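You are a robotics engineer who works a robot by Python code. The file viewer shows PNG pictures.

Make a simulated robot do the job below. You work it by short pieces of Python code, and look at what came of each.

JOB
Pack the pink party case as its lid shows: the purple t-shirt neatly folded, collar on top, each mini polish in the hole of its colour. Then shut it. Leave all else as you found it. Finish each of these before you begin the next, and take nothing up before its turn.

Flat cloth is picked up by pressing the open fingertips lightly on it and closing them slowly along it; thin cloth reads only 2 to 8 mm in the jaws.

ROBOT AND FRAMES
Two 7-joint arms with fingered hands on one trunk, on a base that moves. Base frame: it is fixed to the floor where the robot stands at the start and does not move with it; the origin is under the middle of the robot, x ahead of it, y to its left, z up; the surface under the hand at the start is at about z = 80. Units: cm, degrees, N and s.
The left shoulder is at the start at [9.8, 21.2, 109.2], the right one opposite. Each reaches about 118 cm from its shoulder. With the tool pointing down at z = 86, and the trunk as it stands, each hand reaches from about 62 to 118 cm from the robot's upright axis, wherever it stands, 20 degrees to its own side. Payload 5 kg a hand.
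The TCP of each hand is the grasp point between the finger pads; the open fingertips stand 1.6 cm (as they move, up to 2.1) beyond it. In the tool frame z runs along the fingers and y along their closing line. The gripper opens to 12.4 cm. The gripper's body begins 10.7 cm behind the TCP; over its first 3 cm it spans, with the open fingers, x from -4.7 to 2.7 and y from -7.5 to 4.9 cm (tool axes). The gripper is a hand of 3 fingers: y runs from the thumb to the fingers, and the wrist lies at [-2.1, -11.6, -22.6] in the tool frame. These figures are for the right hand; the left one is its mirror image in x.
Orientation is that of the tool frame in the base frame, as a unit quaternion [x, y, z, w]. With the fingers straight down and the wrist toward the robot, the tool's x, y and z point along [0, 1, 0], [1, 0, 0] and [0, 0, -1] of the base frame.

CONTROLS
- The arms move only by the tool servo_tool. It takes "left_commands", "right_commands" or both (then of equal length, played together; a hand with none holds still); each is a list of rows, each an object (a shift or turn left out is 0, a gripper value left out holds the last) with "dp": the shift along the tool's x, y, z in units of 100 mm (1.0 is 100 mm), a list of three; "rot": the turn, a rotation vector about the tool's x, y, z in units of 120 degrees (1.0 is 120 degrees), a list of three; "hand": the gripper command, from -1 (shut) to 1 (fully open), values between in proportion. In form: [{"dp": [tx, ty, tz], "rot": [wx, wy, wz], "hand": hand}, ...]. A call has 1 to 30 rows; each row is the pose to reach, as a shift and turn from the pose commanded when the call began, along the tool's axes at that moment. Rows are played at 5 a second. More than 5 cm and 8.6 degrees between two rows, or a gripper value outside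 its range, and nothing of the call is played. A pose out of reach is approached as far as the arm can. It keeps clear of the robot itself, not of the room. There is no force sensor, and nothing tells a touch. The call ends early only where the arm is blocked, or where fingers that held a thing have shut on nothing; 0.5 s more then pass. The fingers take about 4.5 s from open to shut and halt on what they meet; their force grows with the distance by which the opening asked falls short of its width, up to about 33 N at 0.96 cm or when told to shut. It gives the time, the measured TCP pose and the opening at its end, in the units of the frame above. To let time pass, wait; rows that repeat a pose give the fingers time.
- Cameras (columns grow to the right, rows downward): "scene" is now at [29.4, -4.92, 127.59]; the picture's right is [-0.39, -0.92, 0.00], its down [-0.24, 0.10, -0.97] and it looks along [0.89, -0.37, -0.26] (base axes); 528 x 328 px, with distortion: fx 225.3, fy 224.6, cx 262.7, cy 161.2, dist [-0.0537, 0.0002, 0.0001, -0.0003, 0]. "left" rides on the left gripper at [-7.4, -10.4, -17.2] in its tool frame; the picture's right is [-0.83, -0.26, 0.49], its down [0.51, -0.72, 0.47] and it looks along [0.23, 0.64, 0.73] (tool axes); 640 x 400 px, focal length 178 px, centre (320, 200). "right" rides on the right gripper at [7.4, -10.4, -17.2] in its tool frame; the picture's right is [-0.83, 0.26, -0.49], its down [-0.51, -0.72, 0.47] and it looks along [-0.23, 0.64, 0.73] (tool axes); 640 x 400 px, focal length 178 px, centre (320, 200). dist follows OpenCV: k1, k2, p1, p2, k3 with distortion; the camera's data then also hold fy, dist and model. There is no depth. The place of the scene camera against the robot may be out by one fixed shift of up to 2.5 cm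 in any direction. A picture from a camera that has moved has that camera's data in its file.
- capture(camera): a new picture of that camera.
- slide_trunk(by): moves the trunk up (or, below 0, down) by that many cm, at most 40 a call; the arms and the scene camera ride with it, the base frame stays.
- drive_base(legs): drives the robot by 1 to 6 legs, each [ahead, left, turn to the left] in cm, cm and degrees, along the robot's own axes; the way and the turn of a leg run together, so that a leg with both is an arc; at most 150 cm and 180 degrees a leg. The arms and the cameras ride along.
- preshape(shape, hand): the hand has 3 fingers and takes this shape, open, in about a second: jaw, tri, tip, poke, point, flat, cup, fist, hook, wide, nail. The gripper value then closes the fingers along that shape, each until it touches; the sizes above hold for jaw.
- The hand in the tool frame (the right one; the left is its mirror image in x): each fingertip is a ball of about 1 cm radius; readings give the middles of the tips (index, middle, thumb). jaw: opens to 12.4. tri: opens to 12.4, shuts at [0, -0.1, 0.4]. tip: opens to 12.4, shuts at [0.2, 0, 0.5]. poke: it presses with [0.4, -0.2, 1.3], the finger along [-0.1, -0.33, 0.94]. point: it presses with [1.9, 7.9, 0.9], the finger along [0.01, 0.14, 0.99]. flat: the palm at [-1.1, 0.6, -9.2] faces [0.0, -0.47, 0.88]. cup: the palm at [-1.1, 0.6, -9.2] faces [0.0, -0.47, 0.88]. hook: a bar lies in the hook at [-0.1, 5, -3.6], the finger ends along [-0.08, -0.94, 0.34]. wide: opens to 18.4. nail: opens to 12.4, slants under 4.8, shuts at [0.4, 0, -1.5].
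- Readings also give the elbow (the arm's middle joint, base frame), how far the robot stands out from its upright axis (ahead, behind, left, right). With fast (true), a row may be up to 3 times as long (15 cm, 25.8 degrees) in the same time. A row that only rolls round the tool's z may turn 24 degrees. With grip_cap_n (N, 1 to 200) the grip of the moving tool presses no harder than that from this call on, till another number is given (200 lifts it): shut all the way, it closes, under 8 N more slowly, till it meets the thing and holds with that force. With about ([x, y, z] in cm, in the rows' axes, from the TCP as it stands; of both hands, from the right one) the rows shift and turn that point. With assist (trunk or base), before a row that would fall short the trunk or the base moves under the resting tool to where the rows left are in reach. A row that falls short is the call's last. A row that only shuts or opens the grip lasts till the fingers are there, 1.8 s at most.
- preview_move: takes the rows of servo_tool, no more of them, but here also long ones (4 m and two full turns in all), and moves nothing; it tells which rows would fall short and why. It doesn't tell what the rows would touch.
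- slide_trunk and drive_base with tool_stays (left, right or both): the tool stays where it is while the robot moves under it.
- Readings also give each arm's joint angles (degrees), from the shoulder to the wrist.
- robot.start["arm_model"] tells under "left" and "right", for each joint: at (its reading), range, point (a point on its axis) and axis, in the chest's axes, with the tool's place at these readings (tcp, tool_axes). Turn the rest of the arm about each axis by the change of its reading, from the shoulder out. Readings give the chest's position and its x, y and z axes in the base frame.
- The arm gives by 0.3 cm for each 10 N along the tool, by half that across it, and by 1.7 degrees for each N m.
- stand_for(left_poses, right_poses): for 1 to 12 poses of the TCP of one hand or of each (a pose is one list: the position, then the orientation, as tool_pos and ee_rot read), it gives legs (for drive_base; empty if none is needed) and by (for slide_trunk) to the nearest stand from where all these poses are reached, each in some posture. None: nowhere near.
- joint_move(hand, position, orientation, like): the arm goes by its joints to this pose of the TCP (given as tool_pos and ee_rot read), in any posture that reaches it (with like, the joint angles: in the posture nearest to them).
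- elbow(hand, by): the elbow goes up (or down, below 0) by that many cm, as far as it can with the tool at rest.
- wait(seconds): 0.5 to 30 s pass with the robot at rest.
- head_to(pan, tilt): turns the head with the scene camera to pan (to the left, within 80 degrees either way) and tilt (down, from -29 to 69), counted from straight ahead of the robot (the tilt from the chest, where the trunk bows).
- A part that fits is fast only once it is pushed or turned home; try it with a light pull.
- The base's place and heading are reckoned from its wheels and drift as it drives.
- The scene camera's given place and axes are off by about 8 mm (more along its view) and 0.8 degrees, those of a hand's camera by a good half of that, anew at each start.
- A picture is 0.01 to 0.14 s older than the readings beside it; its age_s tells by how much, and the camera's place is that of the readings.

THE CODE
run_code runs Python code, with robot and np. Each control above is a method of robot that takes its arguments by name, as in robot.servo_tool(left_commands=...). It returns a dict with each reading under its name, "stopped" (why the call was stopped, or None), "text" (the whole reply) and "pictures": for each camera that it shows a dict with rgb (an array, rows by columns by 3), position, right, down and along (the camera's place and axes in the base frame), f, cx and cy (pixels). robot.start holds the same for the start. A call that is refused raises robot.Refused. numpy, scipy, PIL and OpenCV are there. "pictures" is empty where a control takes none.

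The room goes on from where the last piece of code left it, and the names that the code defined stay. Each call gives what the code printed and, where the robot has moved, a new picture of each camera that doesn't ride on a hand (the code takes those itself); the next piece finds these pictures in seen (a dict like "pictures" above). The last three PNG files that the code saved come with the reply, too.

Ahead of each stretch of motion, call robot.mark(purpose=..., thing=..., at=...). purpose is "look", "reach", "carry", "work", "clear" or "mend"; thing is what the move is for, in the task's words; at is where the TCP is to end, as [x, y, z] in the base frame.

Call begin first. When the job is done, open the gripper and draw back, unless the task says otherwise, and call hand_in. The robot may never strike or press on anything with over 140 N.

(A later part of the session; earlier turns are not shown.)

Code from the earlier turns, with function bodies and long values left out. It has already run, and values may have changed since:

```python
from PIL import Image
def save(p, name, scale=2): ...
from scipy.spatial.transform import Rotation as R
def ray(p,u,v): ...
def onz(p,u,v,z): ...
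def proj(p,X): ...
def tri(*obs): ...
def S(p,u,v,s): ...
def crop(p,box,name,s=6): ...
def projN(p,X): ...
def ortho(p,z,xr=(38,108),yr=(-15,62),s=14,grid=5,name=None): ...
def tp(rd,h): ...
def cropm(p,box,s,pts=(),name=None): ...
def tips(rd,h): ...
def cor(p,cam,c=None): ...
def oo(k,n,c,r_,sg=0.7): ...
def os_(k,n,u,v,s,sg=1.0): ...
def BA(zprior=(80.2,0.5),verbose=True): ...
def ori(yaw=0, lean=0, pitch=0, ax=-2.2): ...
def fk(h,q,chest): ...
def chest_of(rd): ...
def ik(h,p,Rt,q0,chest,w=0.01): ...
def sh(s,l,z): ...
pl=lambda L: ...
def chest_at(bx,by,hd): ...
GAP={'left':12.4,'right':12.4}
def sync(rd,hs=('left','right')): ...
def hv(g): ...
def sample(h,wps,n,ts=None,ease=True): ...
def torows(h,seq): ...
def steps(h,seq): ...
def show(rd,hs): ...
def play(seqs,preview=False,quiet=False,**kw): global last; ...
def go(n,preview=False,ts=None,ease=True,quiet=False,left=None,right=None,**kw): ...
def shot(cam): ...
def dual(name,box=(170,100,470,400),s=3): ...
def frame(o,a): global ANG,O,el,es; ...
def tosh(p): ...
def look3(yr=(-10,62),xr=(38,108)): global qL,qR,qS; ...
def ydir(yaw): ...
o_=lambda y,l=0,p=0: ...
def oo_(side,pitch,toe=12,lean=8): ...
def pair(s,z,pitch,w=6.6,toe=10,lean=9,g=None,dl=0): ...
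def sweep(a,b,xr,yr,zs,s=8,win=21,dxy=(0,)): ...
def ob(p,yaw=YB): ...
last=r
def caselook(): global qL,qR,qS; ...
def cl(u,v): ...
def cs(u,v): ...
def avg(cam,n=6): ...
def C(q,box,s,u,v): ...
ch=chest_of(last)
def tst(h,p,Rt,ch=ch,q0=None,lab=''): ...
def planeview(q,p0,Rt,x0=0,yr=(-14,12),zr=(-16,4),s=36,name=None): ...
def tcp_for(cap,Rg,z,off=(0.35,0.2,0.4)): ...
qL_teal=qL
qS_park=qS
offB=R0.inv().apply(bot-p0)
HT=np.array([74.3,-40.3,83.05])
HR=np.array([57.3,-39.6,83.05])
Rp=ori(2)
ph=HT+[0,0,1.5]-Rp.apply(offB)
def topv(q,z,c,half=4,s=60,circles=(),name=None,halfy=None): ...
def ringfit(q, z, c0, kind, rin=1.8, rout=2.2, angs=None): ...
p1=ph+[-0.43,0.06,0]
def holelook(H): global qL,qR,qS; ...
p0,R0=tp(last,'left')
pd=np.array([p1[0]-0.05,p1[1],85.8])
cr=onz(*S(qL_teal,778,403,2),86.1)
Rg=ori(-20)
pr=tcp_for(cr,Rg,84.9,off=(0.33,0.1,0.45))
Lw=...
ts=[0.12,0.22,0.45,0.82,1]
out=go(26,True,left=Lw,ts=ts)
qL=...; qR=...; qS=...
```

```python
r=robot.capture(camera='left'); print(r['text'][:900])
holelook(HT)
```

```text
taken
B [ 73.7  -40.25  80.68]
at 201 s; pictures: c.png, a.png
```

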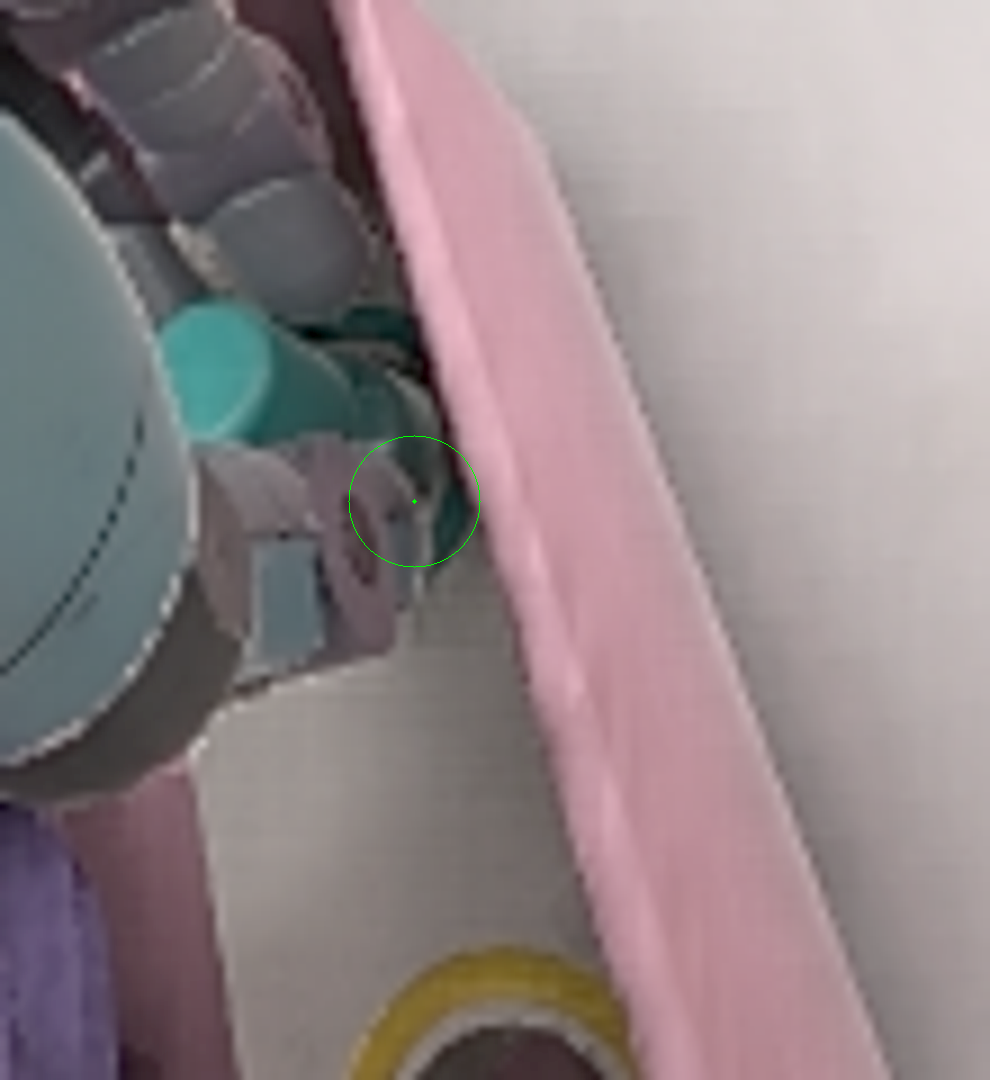

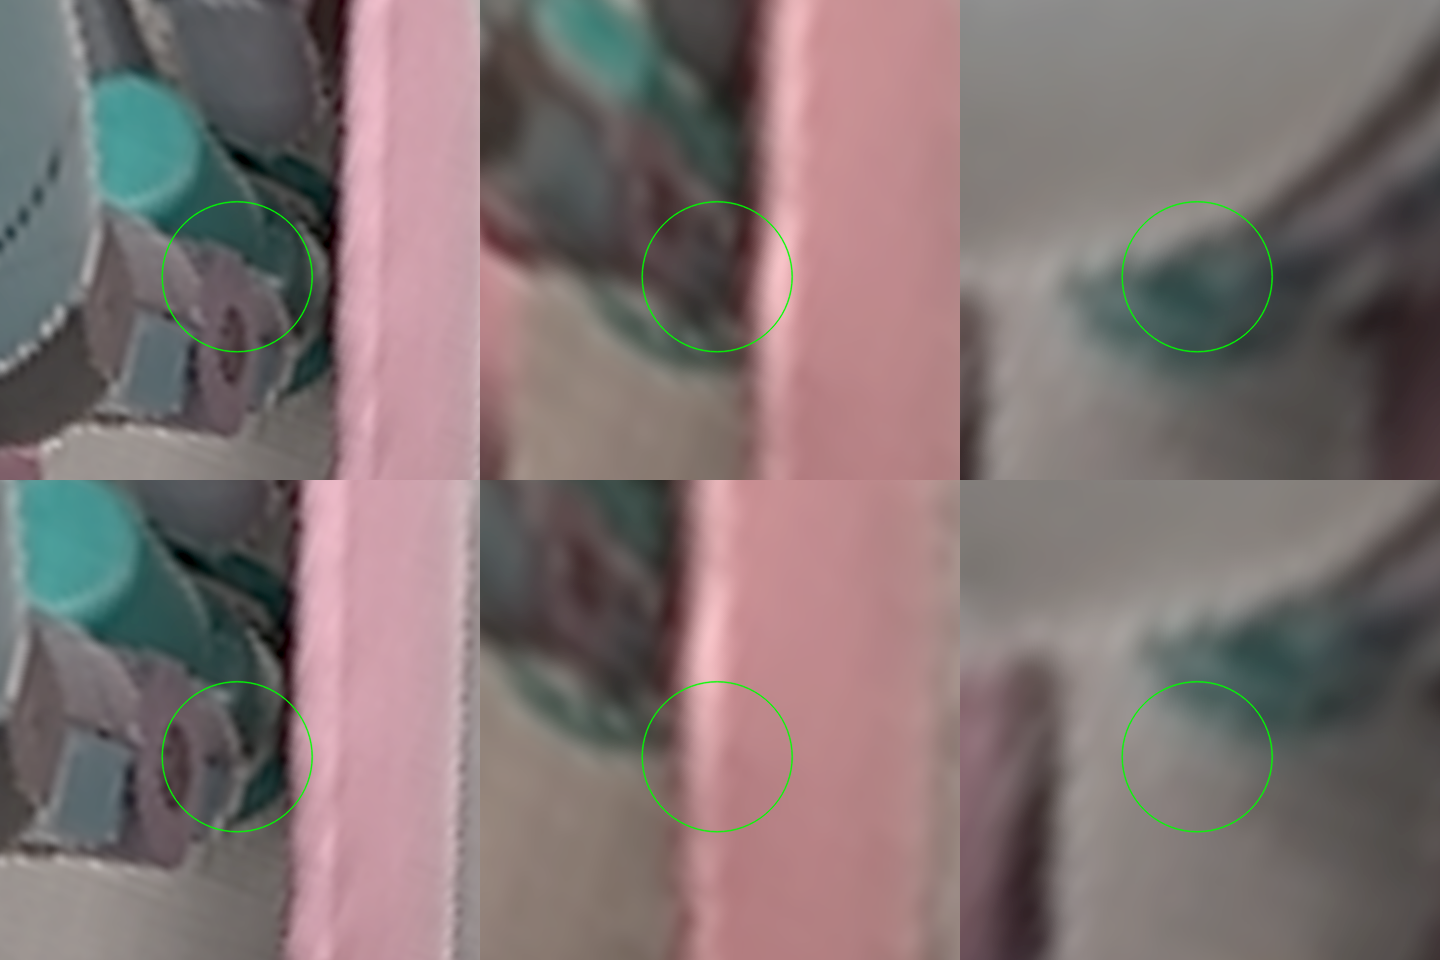

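```python
robot.mark(purpose='reach',thing='red mini polish',at=list(map(float,pr)))
go(26,left=Lw,ts=ts)
qL=avg('left'); qR=avg('right'); qS=avg('scene')
cropm(qR,(170,120,320,220),7,name='b.png')
save(qL,'a.png',2)
cropm(qL,(290,200,400,320),9,pts=[(cr[0],cr[1],86.1),(cr[0],cr[1],80.3)],name='c.png')
```

```text
t 206.6
left pos [57.07 -2.77 89.35] err [-0.02 -0.04 -0.  ] rerr [0.  0.2 0. ] gap 3.64 tips [[-0.92, 2.73, 0.49], [1.45, 2.81, 0.55], [0.0, -2.95, 0.3]] q [94.3, 42.7, -93.5, 136.2, 31.7, -79.7, 77.8] elb [46.8, 47.41, 114.11]
at 207 s; pictures: scene, b.png, a.png, c.png
```

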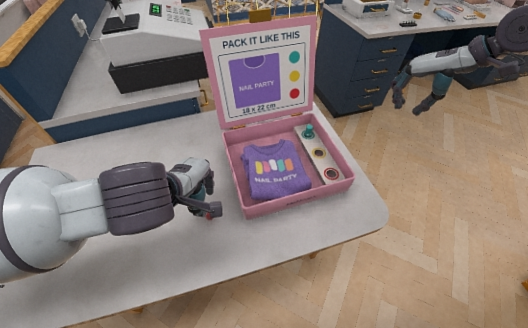

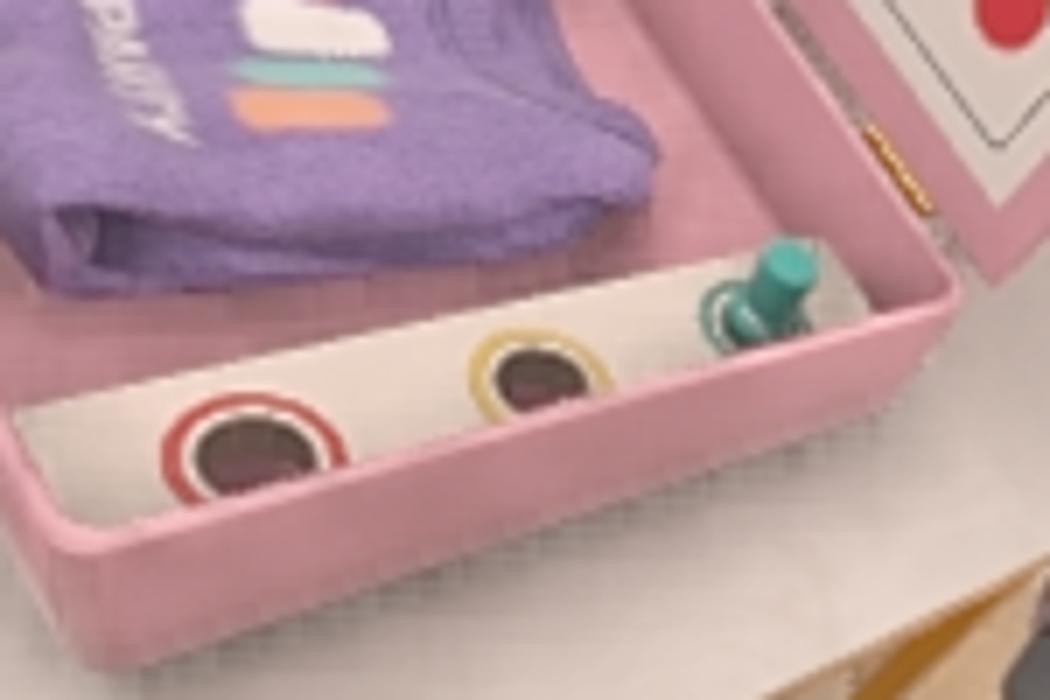

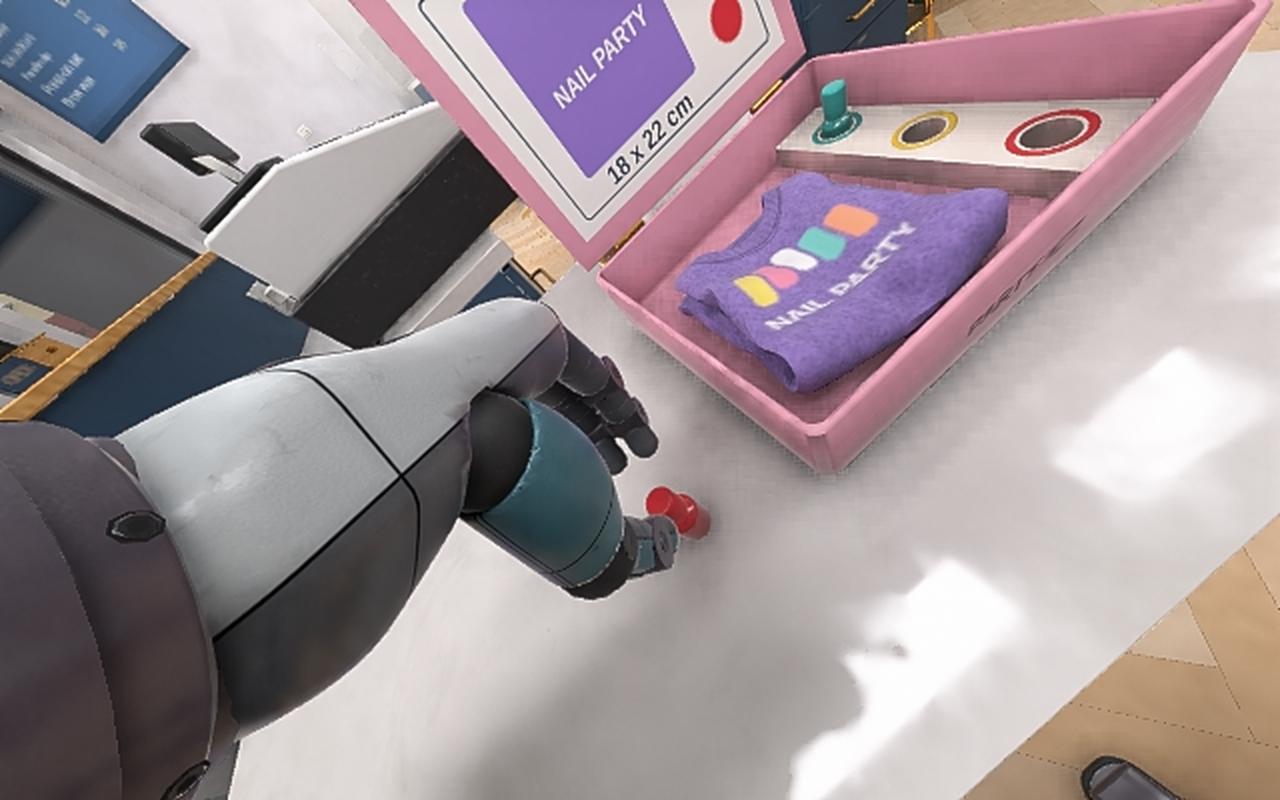

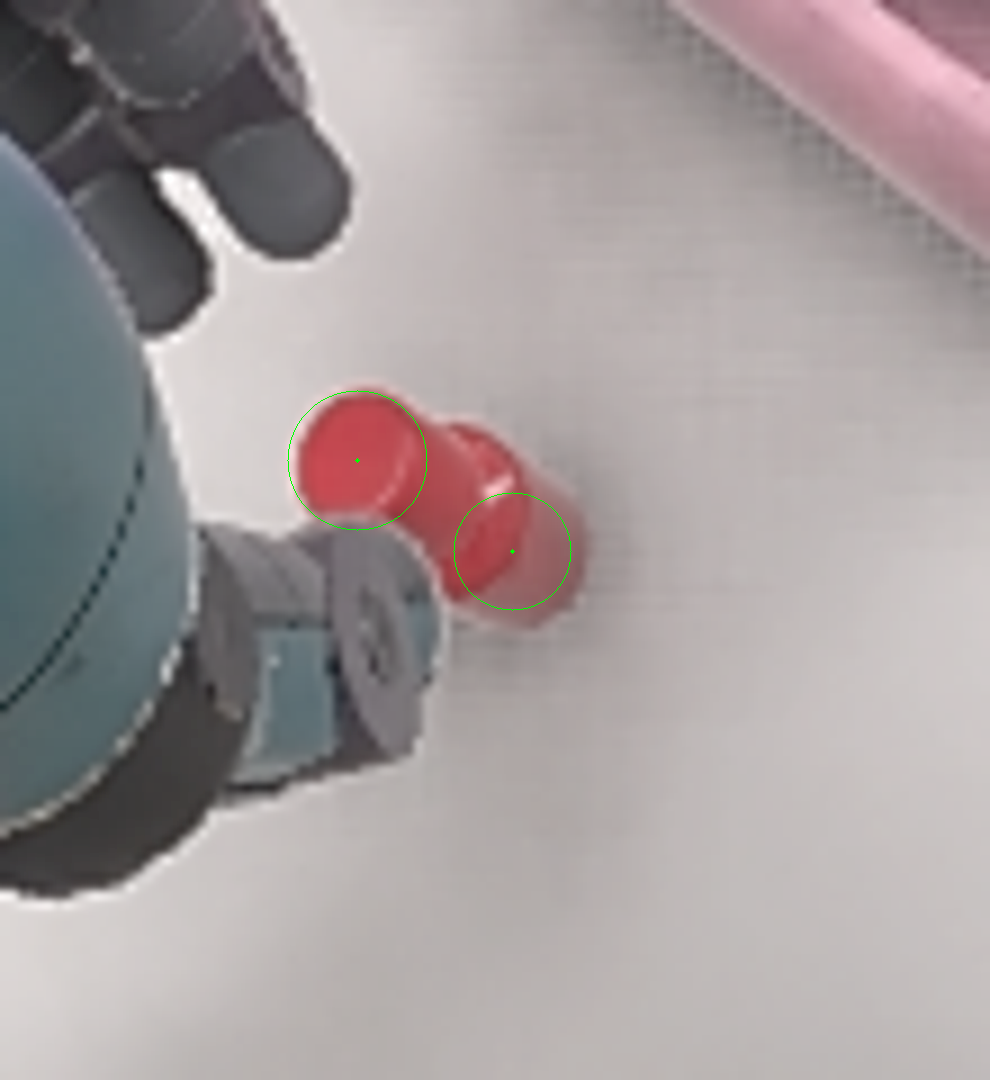

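```python
c=onz(*C(qL,(290,200),9,359,458),86.1); print(c)
pr=tcp_for(c,Rg,84.9,off=(0.33,0.15,0.45))
go(6,left=[(pr,Rg,3.0)])
rd=play({'left':[(pr,Rg,0.0)]*2},grip_cap_n=7)
qL0=avg('left',3); p0,R0=tp(last,'left')
offB=R0.inv().apply(np.array([c[0],c[1],80.3])-p0); print(offB)
if 0.8<last['left_finger_gap']<1.5:
    HRl=np.array([56.95,-39.62,83.05]); Rp=ori(0)
    ph=HRl+[0,0,1.3]-Rp.apply(offB)
    Lw=[(pr+[0.2,-0.2,5.5],Rg,0),((58,-9,95),ori(-16),0),((58,-30,95),ori(-5),0),(ph+[0.2,0.5,3.2],Rp,0),(ph,Rp,0)]
    out=go(23,True,left=Lw)
    if 'every row' in out['text']:
        robot.mark(purpose='carry',thing='red mini polish',at=list(map(float,ph-[0,0,3.6])))
        go(23,left=Lw)
        B=holelook(HR)
        print('red',ringfit(qL,83.05,HRl,'red',angs=np.arange(130,300,5)))
        save(qL,'b.png',2)
```

```text
[57.3  -2.49 86.1 ]
t 208.3
left pos [57.05 -2.78 85.39] err [ 0.   -0.03  0.04] rerr [0.  0.2 0. ] gap 2.99 tips [[-0.9, 2.53, 0.43], [1.6, 2.48, 0.51], [-0.01, -2.61, 0.3]] q [91.4, 42.4, -95.9, 134.1, 26.9, -77.4, 78.4] elb [46.19, 47.29, 112.07]
t 209.9
left pos [57.04 -2.78 85.4 ] err [-0.01 -0.03  0.05] rerr [0.  0.2 0. ] gap 0.82 tips [[-0.92, 1.22, 0.49], [1.55, 1.5, 0.61], [-0.09, -1.77, 0.42]] q [91.4, 42.4, -95.9, 134.1, 26.9, -77.4, 78.4] elb [46.19, 47.29, 112.07]
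[0.36 0.16 5.1 ]
{'left': array([2.6, 1.3])}
every row is in reach
left fingertips at the last pose, as now bent (base frame): [[57.9, -40.9, 88.9], [58.3, -38.4, 88.8], [54.9, -40.1, 89.0]]
t 214.9
left pos [ 56.75 -40.08  89.41] err [-0.04 -0.1  -0.04] rerr [0.  0.2 0. ] gap 0.75 tips [[-0.92, 1.22, 0.49], [1.48, 1.51, 0.67], [-0.09, -1.77, 0.42]] q [93.7, -10.7, -92.9, 96.8, 33.9, -102.9, 101.9] elb [54.99, 5.29, 110.62]
B [ 56.9  -39.72  84.31]
red (array([ 56.87, -39.42,   1.95]), 34, np.float64(0.04081887469525595))
at 215 s; pictures: scene, c.png, a.png, b.png
```

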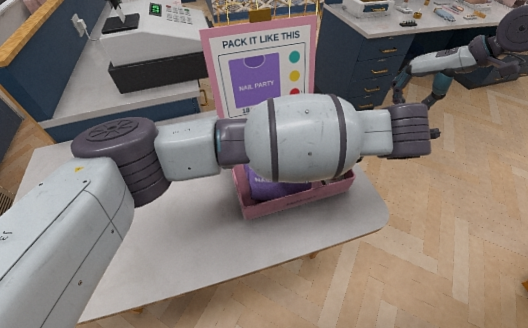

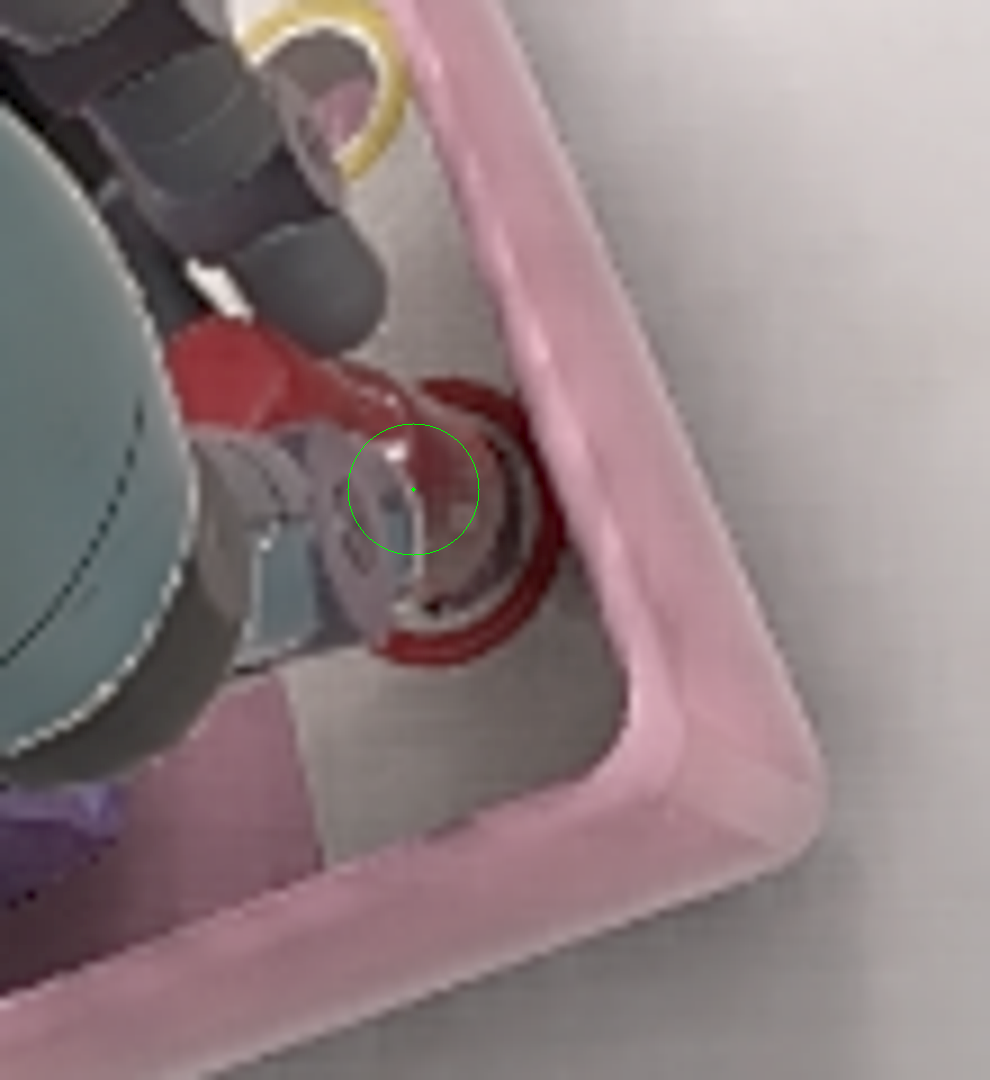

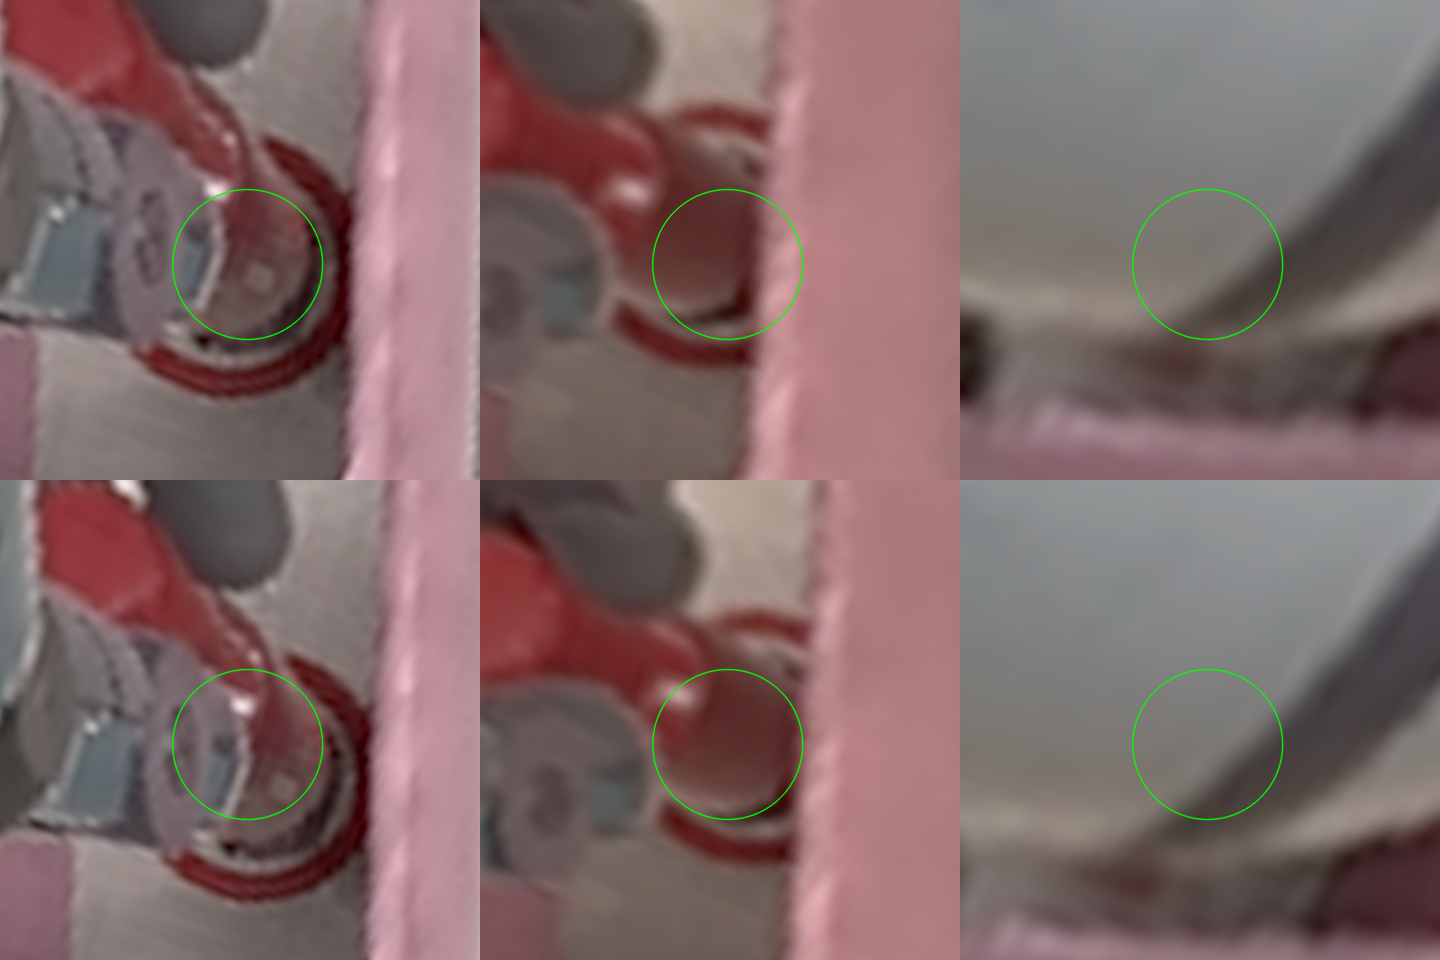

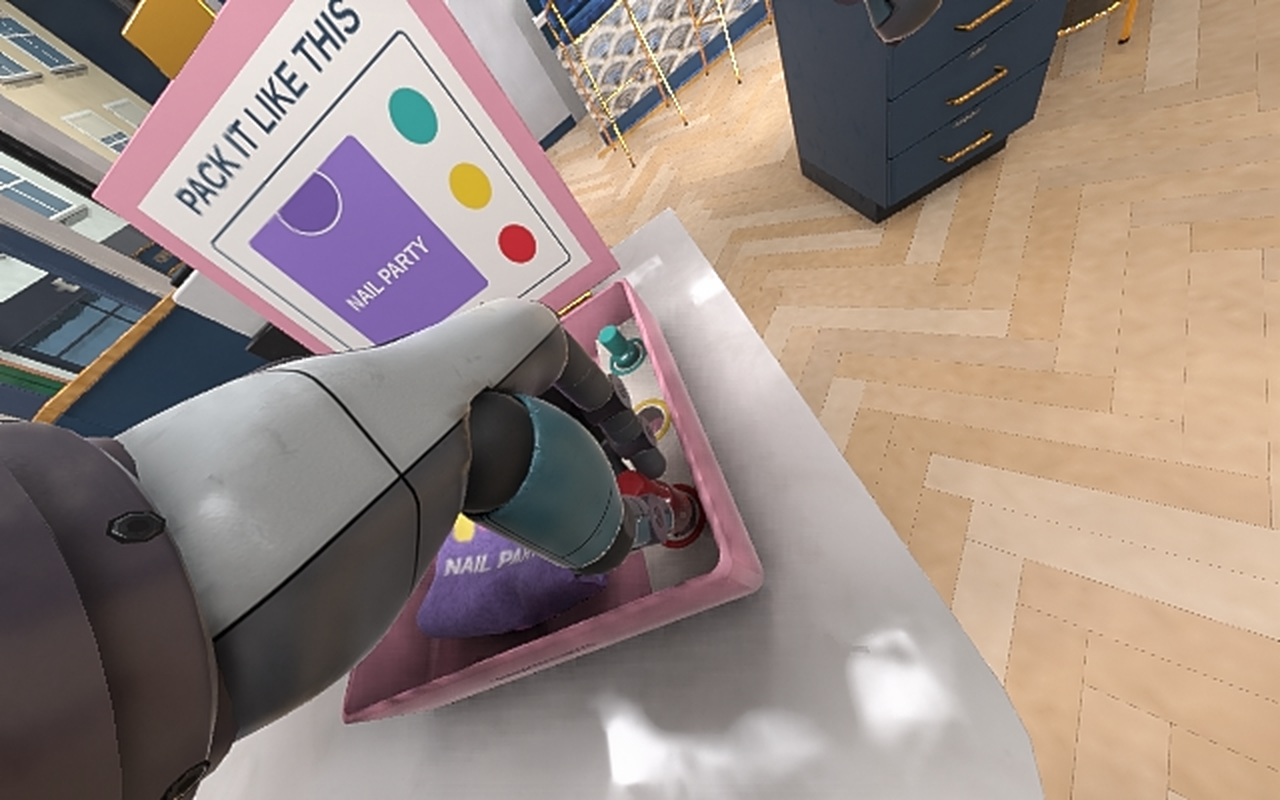

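```python
p1=ph+[0.12,0.38,0]; pd=np.array([p1[0],p1[1],85.85])
go(10,left=[(p1+[0,0,-0.5],Rp,0),(pd,Rp,0)],ts=[0.3,1])
holelook(HR)
```

```text
t 217.2
left pos [ 56.83 -39.74  86.05] err [-0.08 -0.14  0.2 ] rerr [-0.2  0.   0. ] gap 0.78 tips [[-0.92, 1.22, 0.49], [1.48, 1.51, 0.67], [-0.09, -1.77, 0.42]] q [91.9, -10.0, -95.3, 95.7, 32.0, -100.4, 102.7] elb [54.51, 5.81, 109.19]
B [ 56.99 -39.39  80.95]
at 217 s; pictures: scene, c.png, a.png
```

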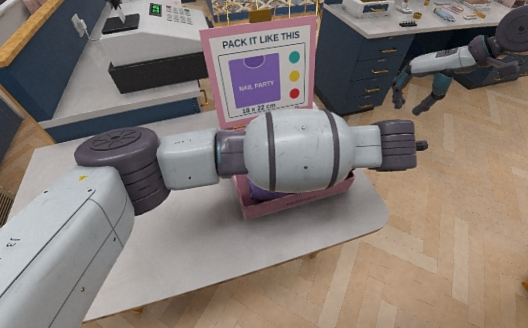

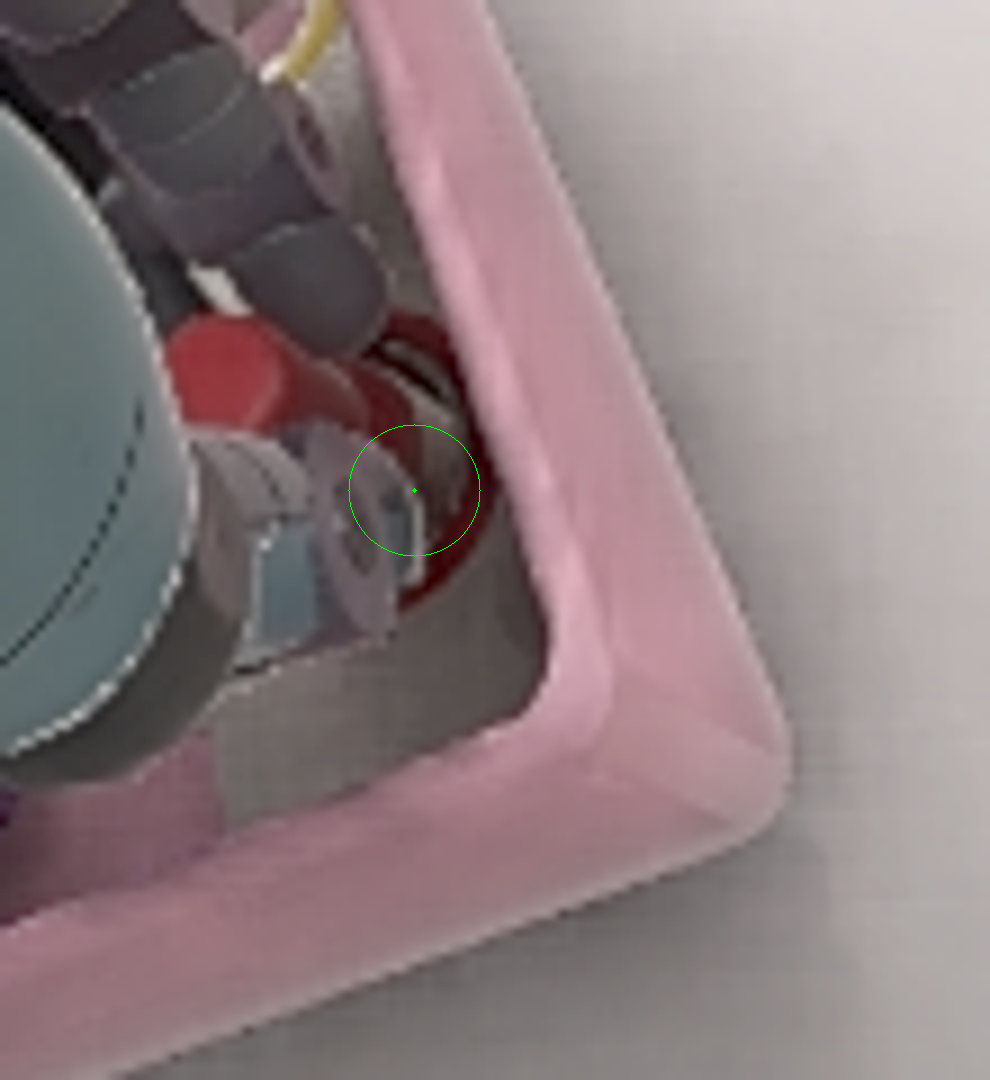

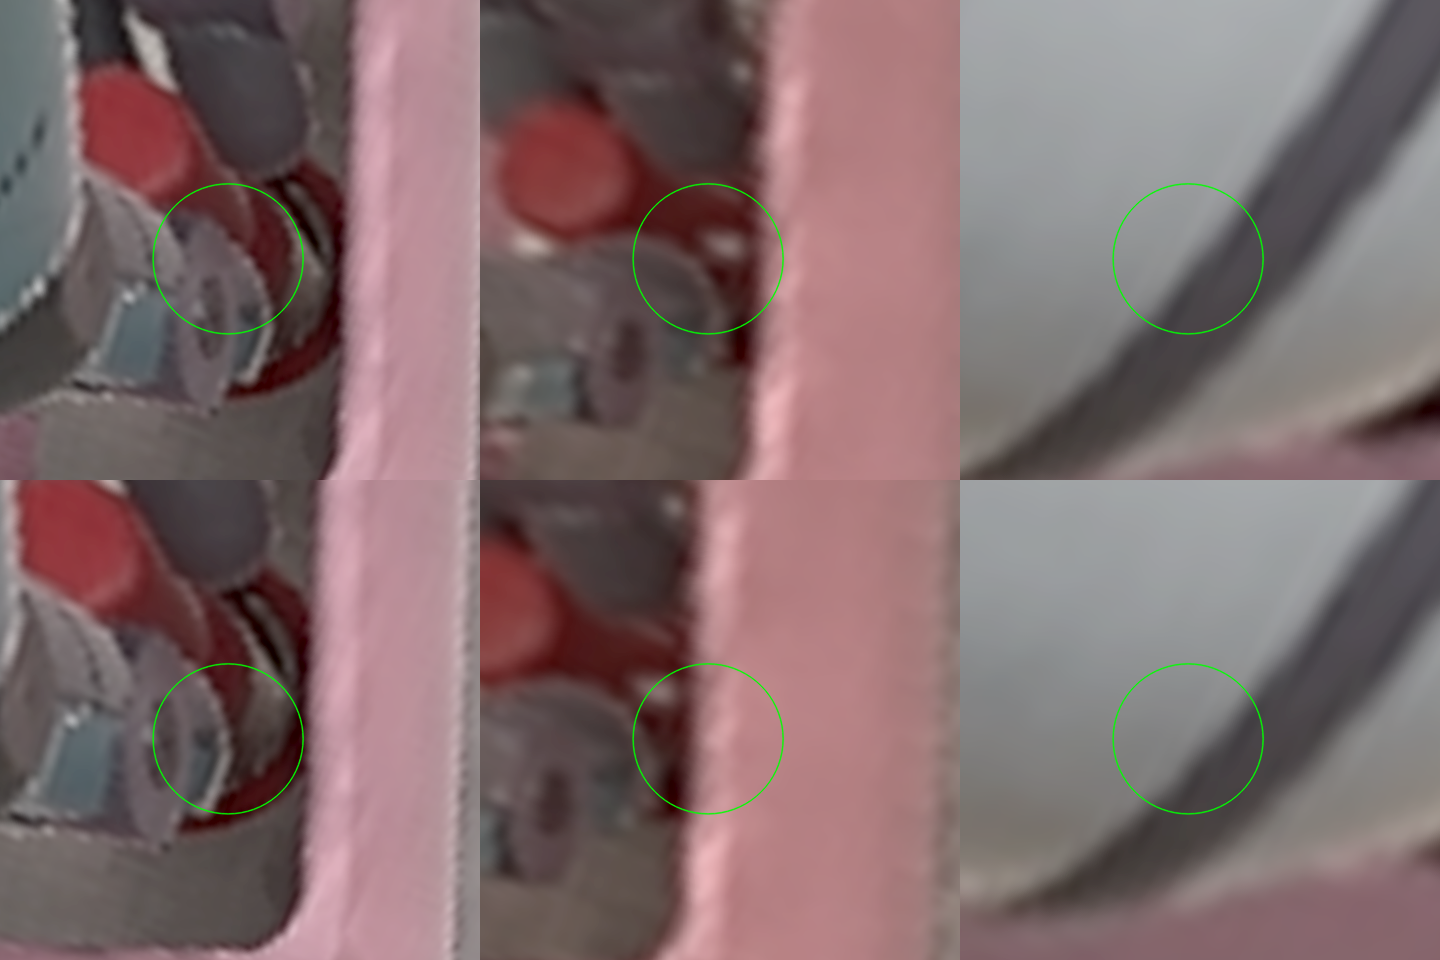

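```python
cropm(qL_teal,(305,95,345,135),24,pts=[(90,-17.3,80.3)],name='a.png')
LID=np.array([[81.3,-12.4,87.7],[80.2,-43.7,87.7],[87.6,-43.9,115.4],[89.0,-12.3,115.1]])
lo=LID[0]; le1=(LID[1]-LID[0]); lw=np.linalg.norm(le1); le1/=lw; le2=LID[3]-LID[0]; le2-=le1*(le2@le1); lh=np.linalg.norm(le2); le2/=lh; ln=np.cross(le2,le1); print(ln,lw,lh)
def dbox(P,o,A,lo_,hi_):
    L=(P-o)@A; d=np.maximum(np.maximum(np.array(lo_)-L,L-np.array(hi_)),0); return np.linalg.norm(d,axis=1)
ca=R.from_euler('z',-2.2,degrees=True).as_matrix()
def handpts(h,gap):
    g=gap/2; sx=1 if h=='left' else -1; P=[]
    for x in (-0.87,1.6):
        P+=[(x,g+1,0.45,1),(x,g+2.2,-0.9,1.1),(x,3.9+0.6*g,-3.2,1.25),(x,3.9+0.3*g,-6,1.3),(x,3.8,-8.7,1.9)]
    P+=[(0,-g-1,0.35,1),(0,-g-2.2,-1.6,1.15),(0,-3.8-0.6*g,-4.5,1.4),(0,-3.8-0.3*g,-8.5,2.8)]
    for t in np.linspace(0,1,5): P.append((0.5+1.6*t,2-10*t,-10.5-9*t,3.2+0.8*t))
    P+=[(2.1,-11.6,-22.6,6),(-7.4,-10.4,-17.2,2.8),(-4,-11,-20,2.5)]
    P=np.array(P,float); P[:,0]*=sx; return P
def clear(h,p,Rt,gap,q=None,ch=ch):
    P=handpts(h,gap); W=Rt.apply(P[:,:3])+p; r=P[:,3]
    if q is not None:
        x,M,J=fk(h,q,ch); F=np.array([J[5]+(J[3]-J[5])*t for t in np.linspace(0.15,1,8)]); W=np.vstack([W,F]); r=np.r_[r,[4.5,6,7,7,6.5,6,6,6.5]]
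    dl=dbox(W,lo,np.stack([le1,le2,ln],1),(0,0,-1.0 if ln[0]<0 else 0),(lw,lh,0 if ln[0]<0 else 1.0))-r
    dc=dbox(W,np.array([52.9,-11.5,80.3]),ca,(0,-31.2,0),(28,0,7))-r
    dt=W[:,2]-80.3-r
    return dl.min(),int(dl.argmin()),dc.min(),dt.min(),(W[:,0]+r).max()
Yc=np.array([90,-17.3,84.9])
q0=[83.1, 57.1, -85.2, 134.4, 31.2, -65.1, 60.2]
for yaw in (-20,-40,-60,-75,-90):
    for lam in (0,10,20,30,40):
        Rt=ori(yaw,lam,0,ax=yaw); p=Yc-Rt.apply((0.35,0.1,0.45)); q,e=ik('left',p,Rt,q0,ch)
        print(yaw,lam,'e%.2f'%e,np.round(q),np.round(clear('left',p,Rt,3.4,q),1))
```

```text
[ 0.96 -0.03 -0.27] 31.319323108905152 28.459142992355066
-20 0 e0.00 [ 93.  14. -81.  77.  42. -62.  49.] [-3.6 17.   3.8  3.6 96.2]
-20 10 e0.00 [ 91.  16. -78.  77.  48. -56.  47.] [-2.5 17.   4.   3.4 96.4]
-20 20 e0.00 [ 88.  18. -74.  76.  56. -50.  44.] [-0.  13.   4.2  3.2 96.8]
-20 30 e0.00 [ 85.  20. -70.  74.  65. -45.  38.] [ 0.6 13.   4.3  3.  97.3]
-20 40 e0.00 [ 80.  19. -63.  72.  75. -42.  29.] [ 1.6 13.   4.3  2.8 97.7]
-40 0 e0.00 [ 93.  15. -79.  75.  56. -54.  22.] [-3.7 17.   4.4  3.6 95.7]
-40 10 e0.00 [ 90.  16. -73.  71.  66. -53.  15.] [-0.7 17.   4.9  3.4 96.5]
-40 20 e0.00 [ 86.  15. -66.  66.  74. -54.   7.] [ 1.5 13.   5.2  3.2 97.5]
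-40 30 e0.00 [ 83.  13. -58.  61.  82. -57.  -0.] [ 1.6 20.   5.4  3.  98.4]
-40 40 e0.00 [ 80.  10. -51.  54.  88. -61.  -6.] [ 3.4 20.   5.6  2.8 99.3]
-60 0 e0.00 [ 90.  14. -72.  69.  71. -55. -12.] [-1.8 17.   5.5  3.6 94.8]
-60 10 e0.00 [ 87.  11. -65.  61.  78. -60. -19.] [ 1.2 17.   6.   3.4 96.2]
-60 20 e0.00 [ 86.   8. -58.  52.  84. -66. -24.] [ 1.5 20.   6.3  3.2 98.4]
-60 30 e0.00 [ 87.   3. -51.  41.  89. -73. -29.] [  2.6  20.    6.6   3.  101.4]
-60 40 e0.01 [ 90.  -4. -43.  22.  90. -80. -37.] [  4.8  20.    6.6   2.8 104.1]
-75 0 e0.00 [ 88.  11. -66.  62.  79. -62. -35.] [-0.4 17.   6.5  3.6 94.7]
-75 10 e0.00 [ 88.   6. -60.  51.  84. -69. -40.] [ 2.3 20.   7.   3.4 98.5]
-75 20 e0.01 [ 90.   0. -54.  37.  87. -77. -45.] [  2.3  20.    7.2   3.2 102.2]
-75 30 e0.69 [ 96. -10. -42.   9.  84. -84. -56.] [  3.6  20.    7.2   3.  105.6]
-75 40 e3.50 [ 95.  -9. -42.   9.  88. -88. -52.] [  6.   20.    7.3   2.8 108.6]
-90 0 e0.00 [ 88.   6. -61.  53.  84. -70. -56.] [ 0.9 17.   7.1  3.6 97.8]
-90 10 e0.01 [ 91.  -0. -56.  38.  87. -79. -60.] [  3.   20.    7.2   3.4 101.7]
-90 20 e0.85 [ 98. -11. -46.   9.  82. -86. -70.] [  3.3  20.    7.2   3.2 105.5]
-90 30 e4.04 [ 97. -11. -47.   9.  86. -91. -65.] [  4.9  20.    7.3   3.  109. ]
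-90 40 e7.10 [ 97. -10. -48.   9.  91. -96. -60.] [  6.   23.    7.5   2.8 112.2]
at 217 s; pictures: a.png
```

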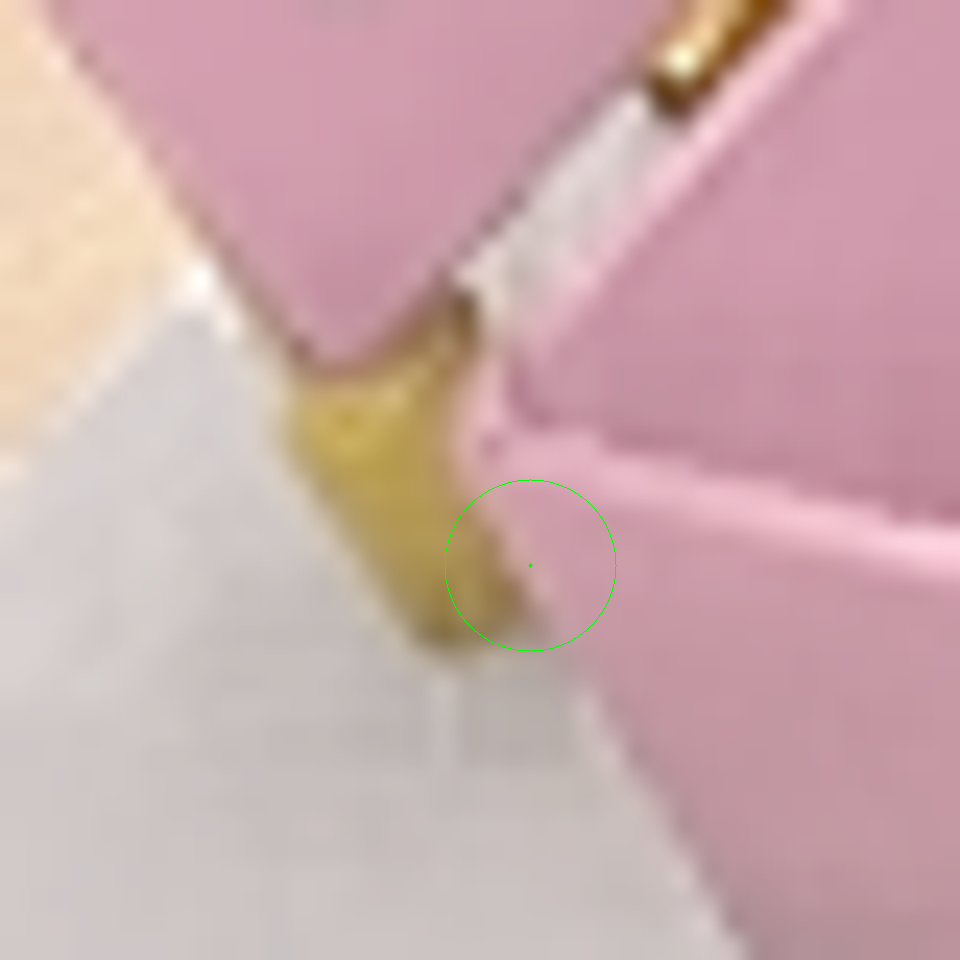

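```python
print('reg top',tri(S(qS_park,272,172,2.5),S(qL_teal,318,293,2)),'reg bottom',tri(S(qS_park,303,235,2.5),S(qL_teal,385,338,2)))
print('yellow',onz(*C(qL_teal,(305,95),24,482,572),80.3))
Yc=np.array([90,-16.8,84.9])
for yaw,lam,pit in ((-75,10,0),(-80,12,0),(-75,12,5),(-70,14,7),(-70,12,10),(-65,15,10),(-80,10,6)):
    Rt=ori(yaw,lam,pit,ax=yaw); p=Yc-Rt.apply((0.35,0.1,0.45)); 
    for dz in (0,3.5):
        q,e=ik('left',p+[0,0,dz],Rt,q0,ch); print(yaw,lam,pit,dz,'e%.2f'%e,np.round(q),np.round(clear('left',p+[0,0,dz],Rt,3.4,q),1),'cam',p+Rt.apply((-7.4,-10.4,-17.2)))
def pathcheck(h,seq,q0,every=1):
    q=np.array(q0); out=[]
    for i,(p,Rt,g) in enumerate(seq):
        q,e=ik(h,np.array(p),Rt,q,chest_of(last)); c=clear(h,np.array(p),Rt,max(g,1),q,chest_of(last))
        if i%every==0 or i==len(seq)-1: print(i,np.round(p,1),'e%.1f'%e,np.round(q),np.round(c,1))
    return q
```

```text
reg top (array([111.71,  18.3 ,  99.59]), [0.09, 0.09]) reg bottom (array([109.33,  18.21,  90.87]), [0.21, 0.21])
yellow [ 90.68 -17.07  80.3 ]
-75 10 0 0 e0.00 [ 88.   7. -60.  52.  84. -70. -40.] [ 2.7 20.   7.   3.4 98.5] cam [ 82.87  -7.84 103.63]
-75 10 0 3.5 e0.00 [ 90.   8. -60.  54.  85. -71. -37.] [ 2.  17.   7.2  6.9 98.5] cam [ 82.87  -7.84 103.63]
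-80 12 0 0 e0.00 [ 89.   4. -57.  45.  86. -74. -48.] [  2.8  20.    7.4   3.3 100.4] cam [ 84.33  -7.14 103.78]
-80 12 0 3.5 e0.00 [ 91.   5. -58.  48.  87. -76. -45.] [  2.7  13.    7.5   6.8 100.4] cam [ 84.33  -7.14 103.78]
-75 12 5 0 e0.00 [ 86.   7. -56.  52.  86. -68. -42.] [ 3.2 13.   6.9  3.5 98.5] cam [ 82.92  -6.28 102.81]
-75 12 5 3.5 e0.00 [ 88.   8. -56.  55.  87. -70. -39.] [ 2.3 13.   7.2  7.  98.5] cam [ 82.92  -6.28 102.81]
-70 14 7 0 e0.00 [ 84.   9. -56.  55.  86. -65. -36.] [ 3.  13.   6.6  3.4 97.5] cam [ 82.33  -6.21 102.53]
-70 14 7 3.5 e0.00 [ 86.  10. -56.  58.  87. -66. -33.] [ 2.1 13.   6.9  6.9 97.5] cam [ 82.33  -6.21 102.53]
-70 12 10 0 e0.00 [ 83.  11. -55.  59.  86. -61. -37.] [ 2.7 13.   6.4  3.3 96.3] cam [ 81.33  -5.69 101.73]
-70 12 10 3.5 e0.00 [ 84.  12. -56.  61.  86. -63. -34.] [ 1.8 13.   6.8  6.8 96.3] cam [ 81.33  -5.69 101.73]
-65 15 10 0 e0.00 [ 82.  12. -56.  60.  85. -59. -30.] [ 2.6 13.   6.2  3.3 96.1] cam [ 81.2   -6.11 101.93]
-65 15 10 3.5 e0.00 [ 84.  13. -56.  63.  86. -61. -27.] [ 1.8 13.   6.6  6.8 96.1] cam [ 81.2   -6.11 101.93]
-80 10 6 0 e0.00 [ 86.   7. -55.  51.  87. -70. -48.] [ 3.2 16.   7.2  3.5 99. ] cam [ 83.16  -5.53 102.45]
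-80 10 6 3.5 e0.00 [ 88.   8. -56.  53.  88. -71. -45.] [ 2.3 16.   7.4  7.  99. ] cam [ 83.16  -5.53 102.45]
at 217 s; pictures: none, as the robot has not moved
```

```python
RY=ori(-78,12,3,ax=-78); Yc=np.array([90.4,-17,84.9]); py=Yc-RY.apply((0.35,0.1,0.45))
pre=np.array([py[0],-8.0,89.0])
Lw=[(pd+[0,0,2.5],Rp,2.4),(pd+[0.5,1,6],Rp,2.7),((60,-24,94),ori(-18,3,0,ax=-18),3.2),((69,-3,94),ori(-45,8,0,ax=-45),3.4),((83,0.5,92),ori(-68,11,2,ax=-68),3.4),(pre,RY,3.4)]
ts=[0.1,0.17,0.35,0.6,0.8,1]
GAP['left']=2.3; seq=sample('left',Lw,30,ts); GAP['left']=0
pathcheck('left',seq,last['left_joint angles'],2)
robot.mark(purpose='clear',thing='red mini polish',at=[float(pd[0]),float(pd[1]),92.0])
play({'left':[(pd+[0,0,0.1],Rp,2.3)]*3})
out=go(30,True,left=Lw,ts=ts)
```

```text
0 [ 56.9 -39.6  86.1] e0.0 [ 95. -10. -98.  96.  35. -99. 105.] [17.6  2.  -1.1  4.4 62.8]
2 [ 56.9 -39.6  87.2] e0.0 [  99.  -11. -100.   96.   39.  -97.  108.] [17.7  2.  -1.   5.4 62.8]
4 [ 57.  -39.5  89.3] e0.0 [ 103.  -11. -100.   97.   43.  -97.  110.] [18.1  2.   0.6  7.6 63.4]
6 [ 57.6 -38.1  92.2] e0.0 [ 108.   -9. -100.  100.   47.  -94.  110.] [18.2  2.   3.4 10.4 64.5]
8 [ 58.4 -32.9  93.4] e0.0 [ 110.   -1. -101.  109.   46.  -89.  105.] [17.7  7.   4.6 11.6 65.7]
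10 [ 59.7 -25.2  94. ] e0.0 [ 109.   12. -100.  118.   43.  -82.   96.] [16.7  7.   5.2 12.2 66.1]
12 [ 61.7 -17.7  94. ] e0.0 [106.  25. -96. 123.  43. -74.  81.] [15.   7.   5.1 12.1 68.1]
14 [64.6 -9.4 94. ] e0.0 [101.  38. -90. 123.  49. -63.  60.] [12.5  7.   5.3 12.1 71.1]
16 [68.2 -3.6 94. ] e0.0 [ 97.  45. -84. 118.  63. -55.  36.] [11.2  7.   7.8 12.  74.8]
18 [73.2 -1.3 93.7] e0.0 [ 94.  44. -78. 107.  77. -53.  11.] [ 9.1  7.   9.3 11.7 79.7]
20 [79.3  0.1 92.8] e0.0 [ 91.  39. -72.  93.  90. -58. -12.] [ 7.3  2.  10.  10.8 85.7]
22 [83.7  0.4 91.8] e0.0 [ 89.  33. -67.  81.  96. -64. -28.] [ 7.2  2.  10.3  9.9 91.1]
24 [86.5 -1.1 90.9] e0.0 [ 90.  28. -65.  72.  97. -68. -35.] [ 6.4  2.   9.8  9.  94.7]
26 [88.5 -3.8 90.1] e0.0 [ 90.  23. -64.  64.  97. -70. -40.] [ 5.5  4.   8.9  8.1 97.5]
28 [89.8 -6.7 89.3] e0.0 [ 91.  18. -64.  58.  97. -71. -44.] [ 4.7  4.   8.3  7.4 99.3]
29 [90.1 -8.  89. ] e0.0 [ 91.  16. -64.  55.  97. -71. -46.] [  4.6   4.    8.2   7.1 100. ]
t 218.2
left pos [ 56.85 -39.64  85.88] err [-0.06 -0.04 -0.07] rerr [-0.1  0.1  0. ] gap 2.38 tips [[-0.95, 2.02, 0.44], [1.56, 2.14, 0.58], [-0.08, -2.35, 0.32]] q [91.8, -10.0, -95.4, 95.7, 32.0, -100.4, 102.6] elb [54.49, 5.91, 109.11]
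{'left': array([4.4, 4.6])}
every row is in reach
left fingertips at the last pose, as now bent (base frame): [[89.6, -10.2, 88.9], [92.0, -9.8, 88.3], [89.4, -5.8, 88.6]]
at 218 s; pictures: scene
```

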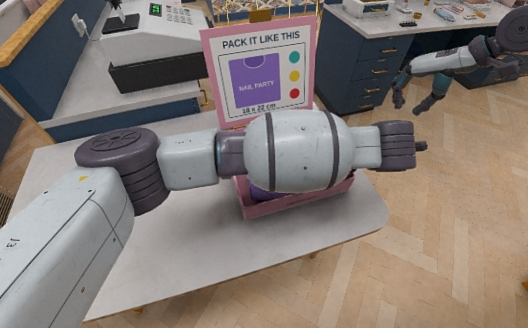

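```python
robot.mark(purpose='reach',thing='yellow mini polish',at=list(map(float,py)))
go(30,left=Lw,ts=ts)
qL=avg('left'); qR=avg('right'); qS=avg('scene')
cropm(qR,(170,120,320,220),7,name='b.png')
save(qL,'a.png',2)
uv=proj(qL,(90.4,-17,83)); bx=(int(uv[0])-40,int(uv[1])-40,int(uv[0])+40,int(uv[1])+40); print(bx)
cropm(qL,bx,12,pts=[(90.4,-17,86.1),(90.4,-17,80.3)],name='c.png')
```

```text
t 225.2
left pos [90.09 -8.09 89.03] err [-0.04 -0.09  0.03] rerr [ 0.1 -0.  -0.1] gap 3.43 tips [[-0.93, 2.59, 0.47], [1.63, 2.6, 0.41], [-0.01, -2.68, 0.23]] q [98.2, 18.0, -80.2, 55.4, 112.1, -64.0, -47.6] elb [56.5, 29.1, 114.69]
(287, 170, 367, 250)
at 225 s; pictures: scene, b.png, a.png, c.png
```

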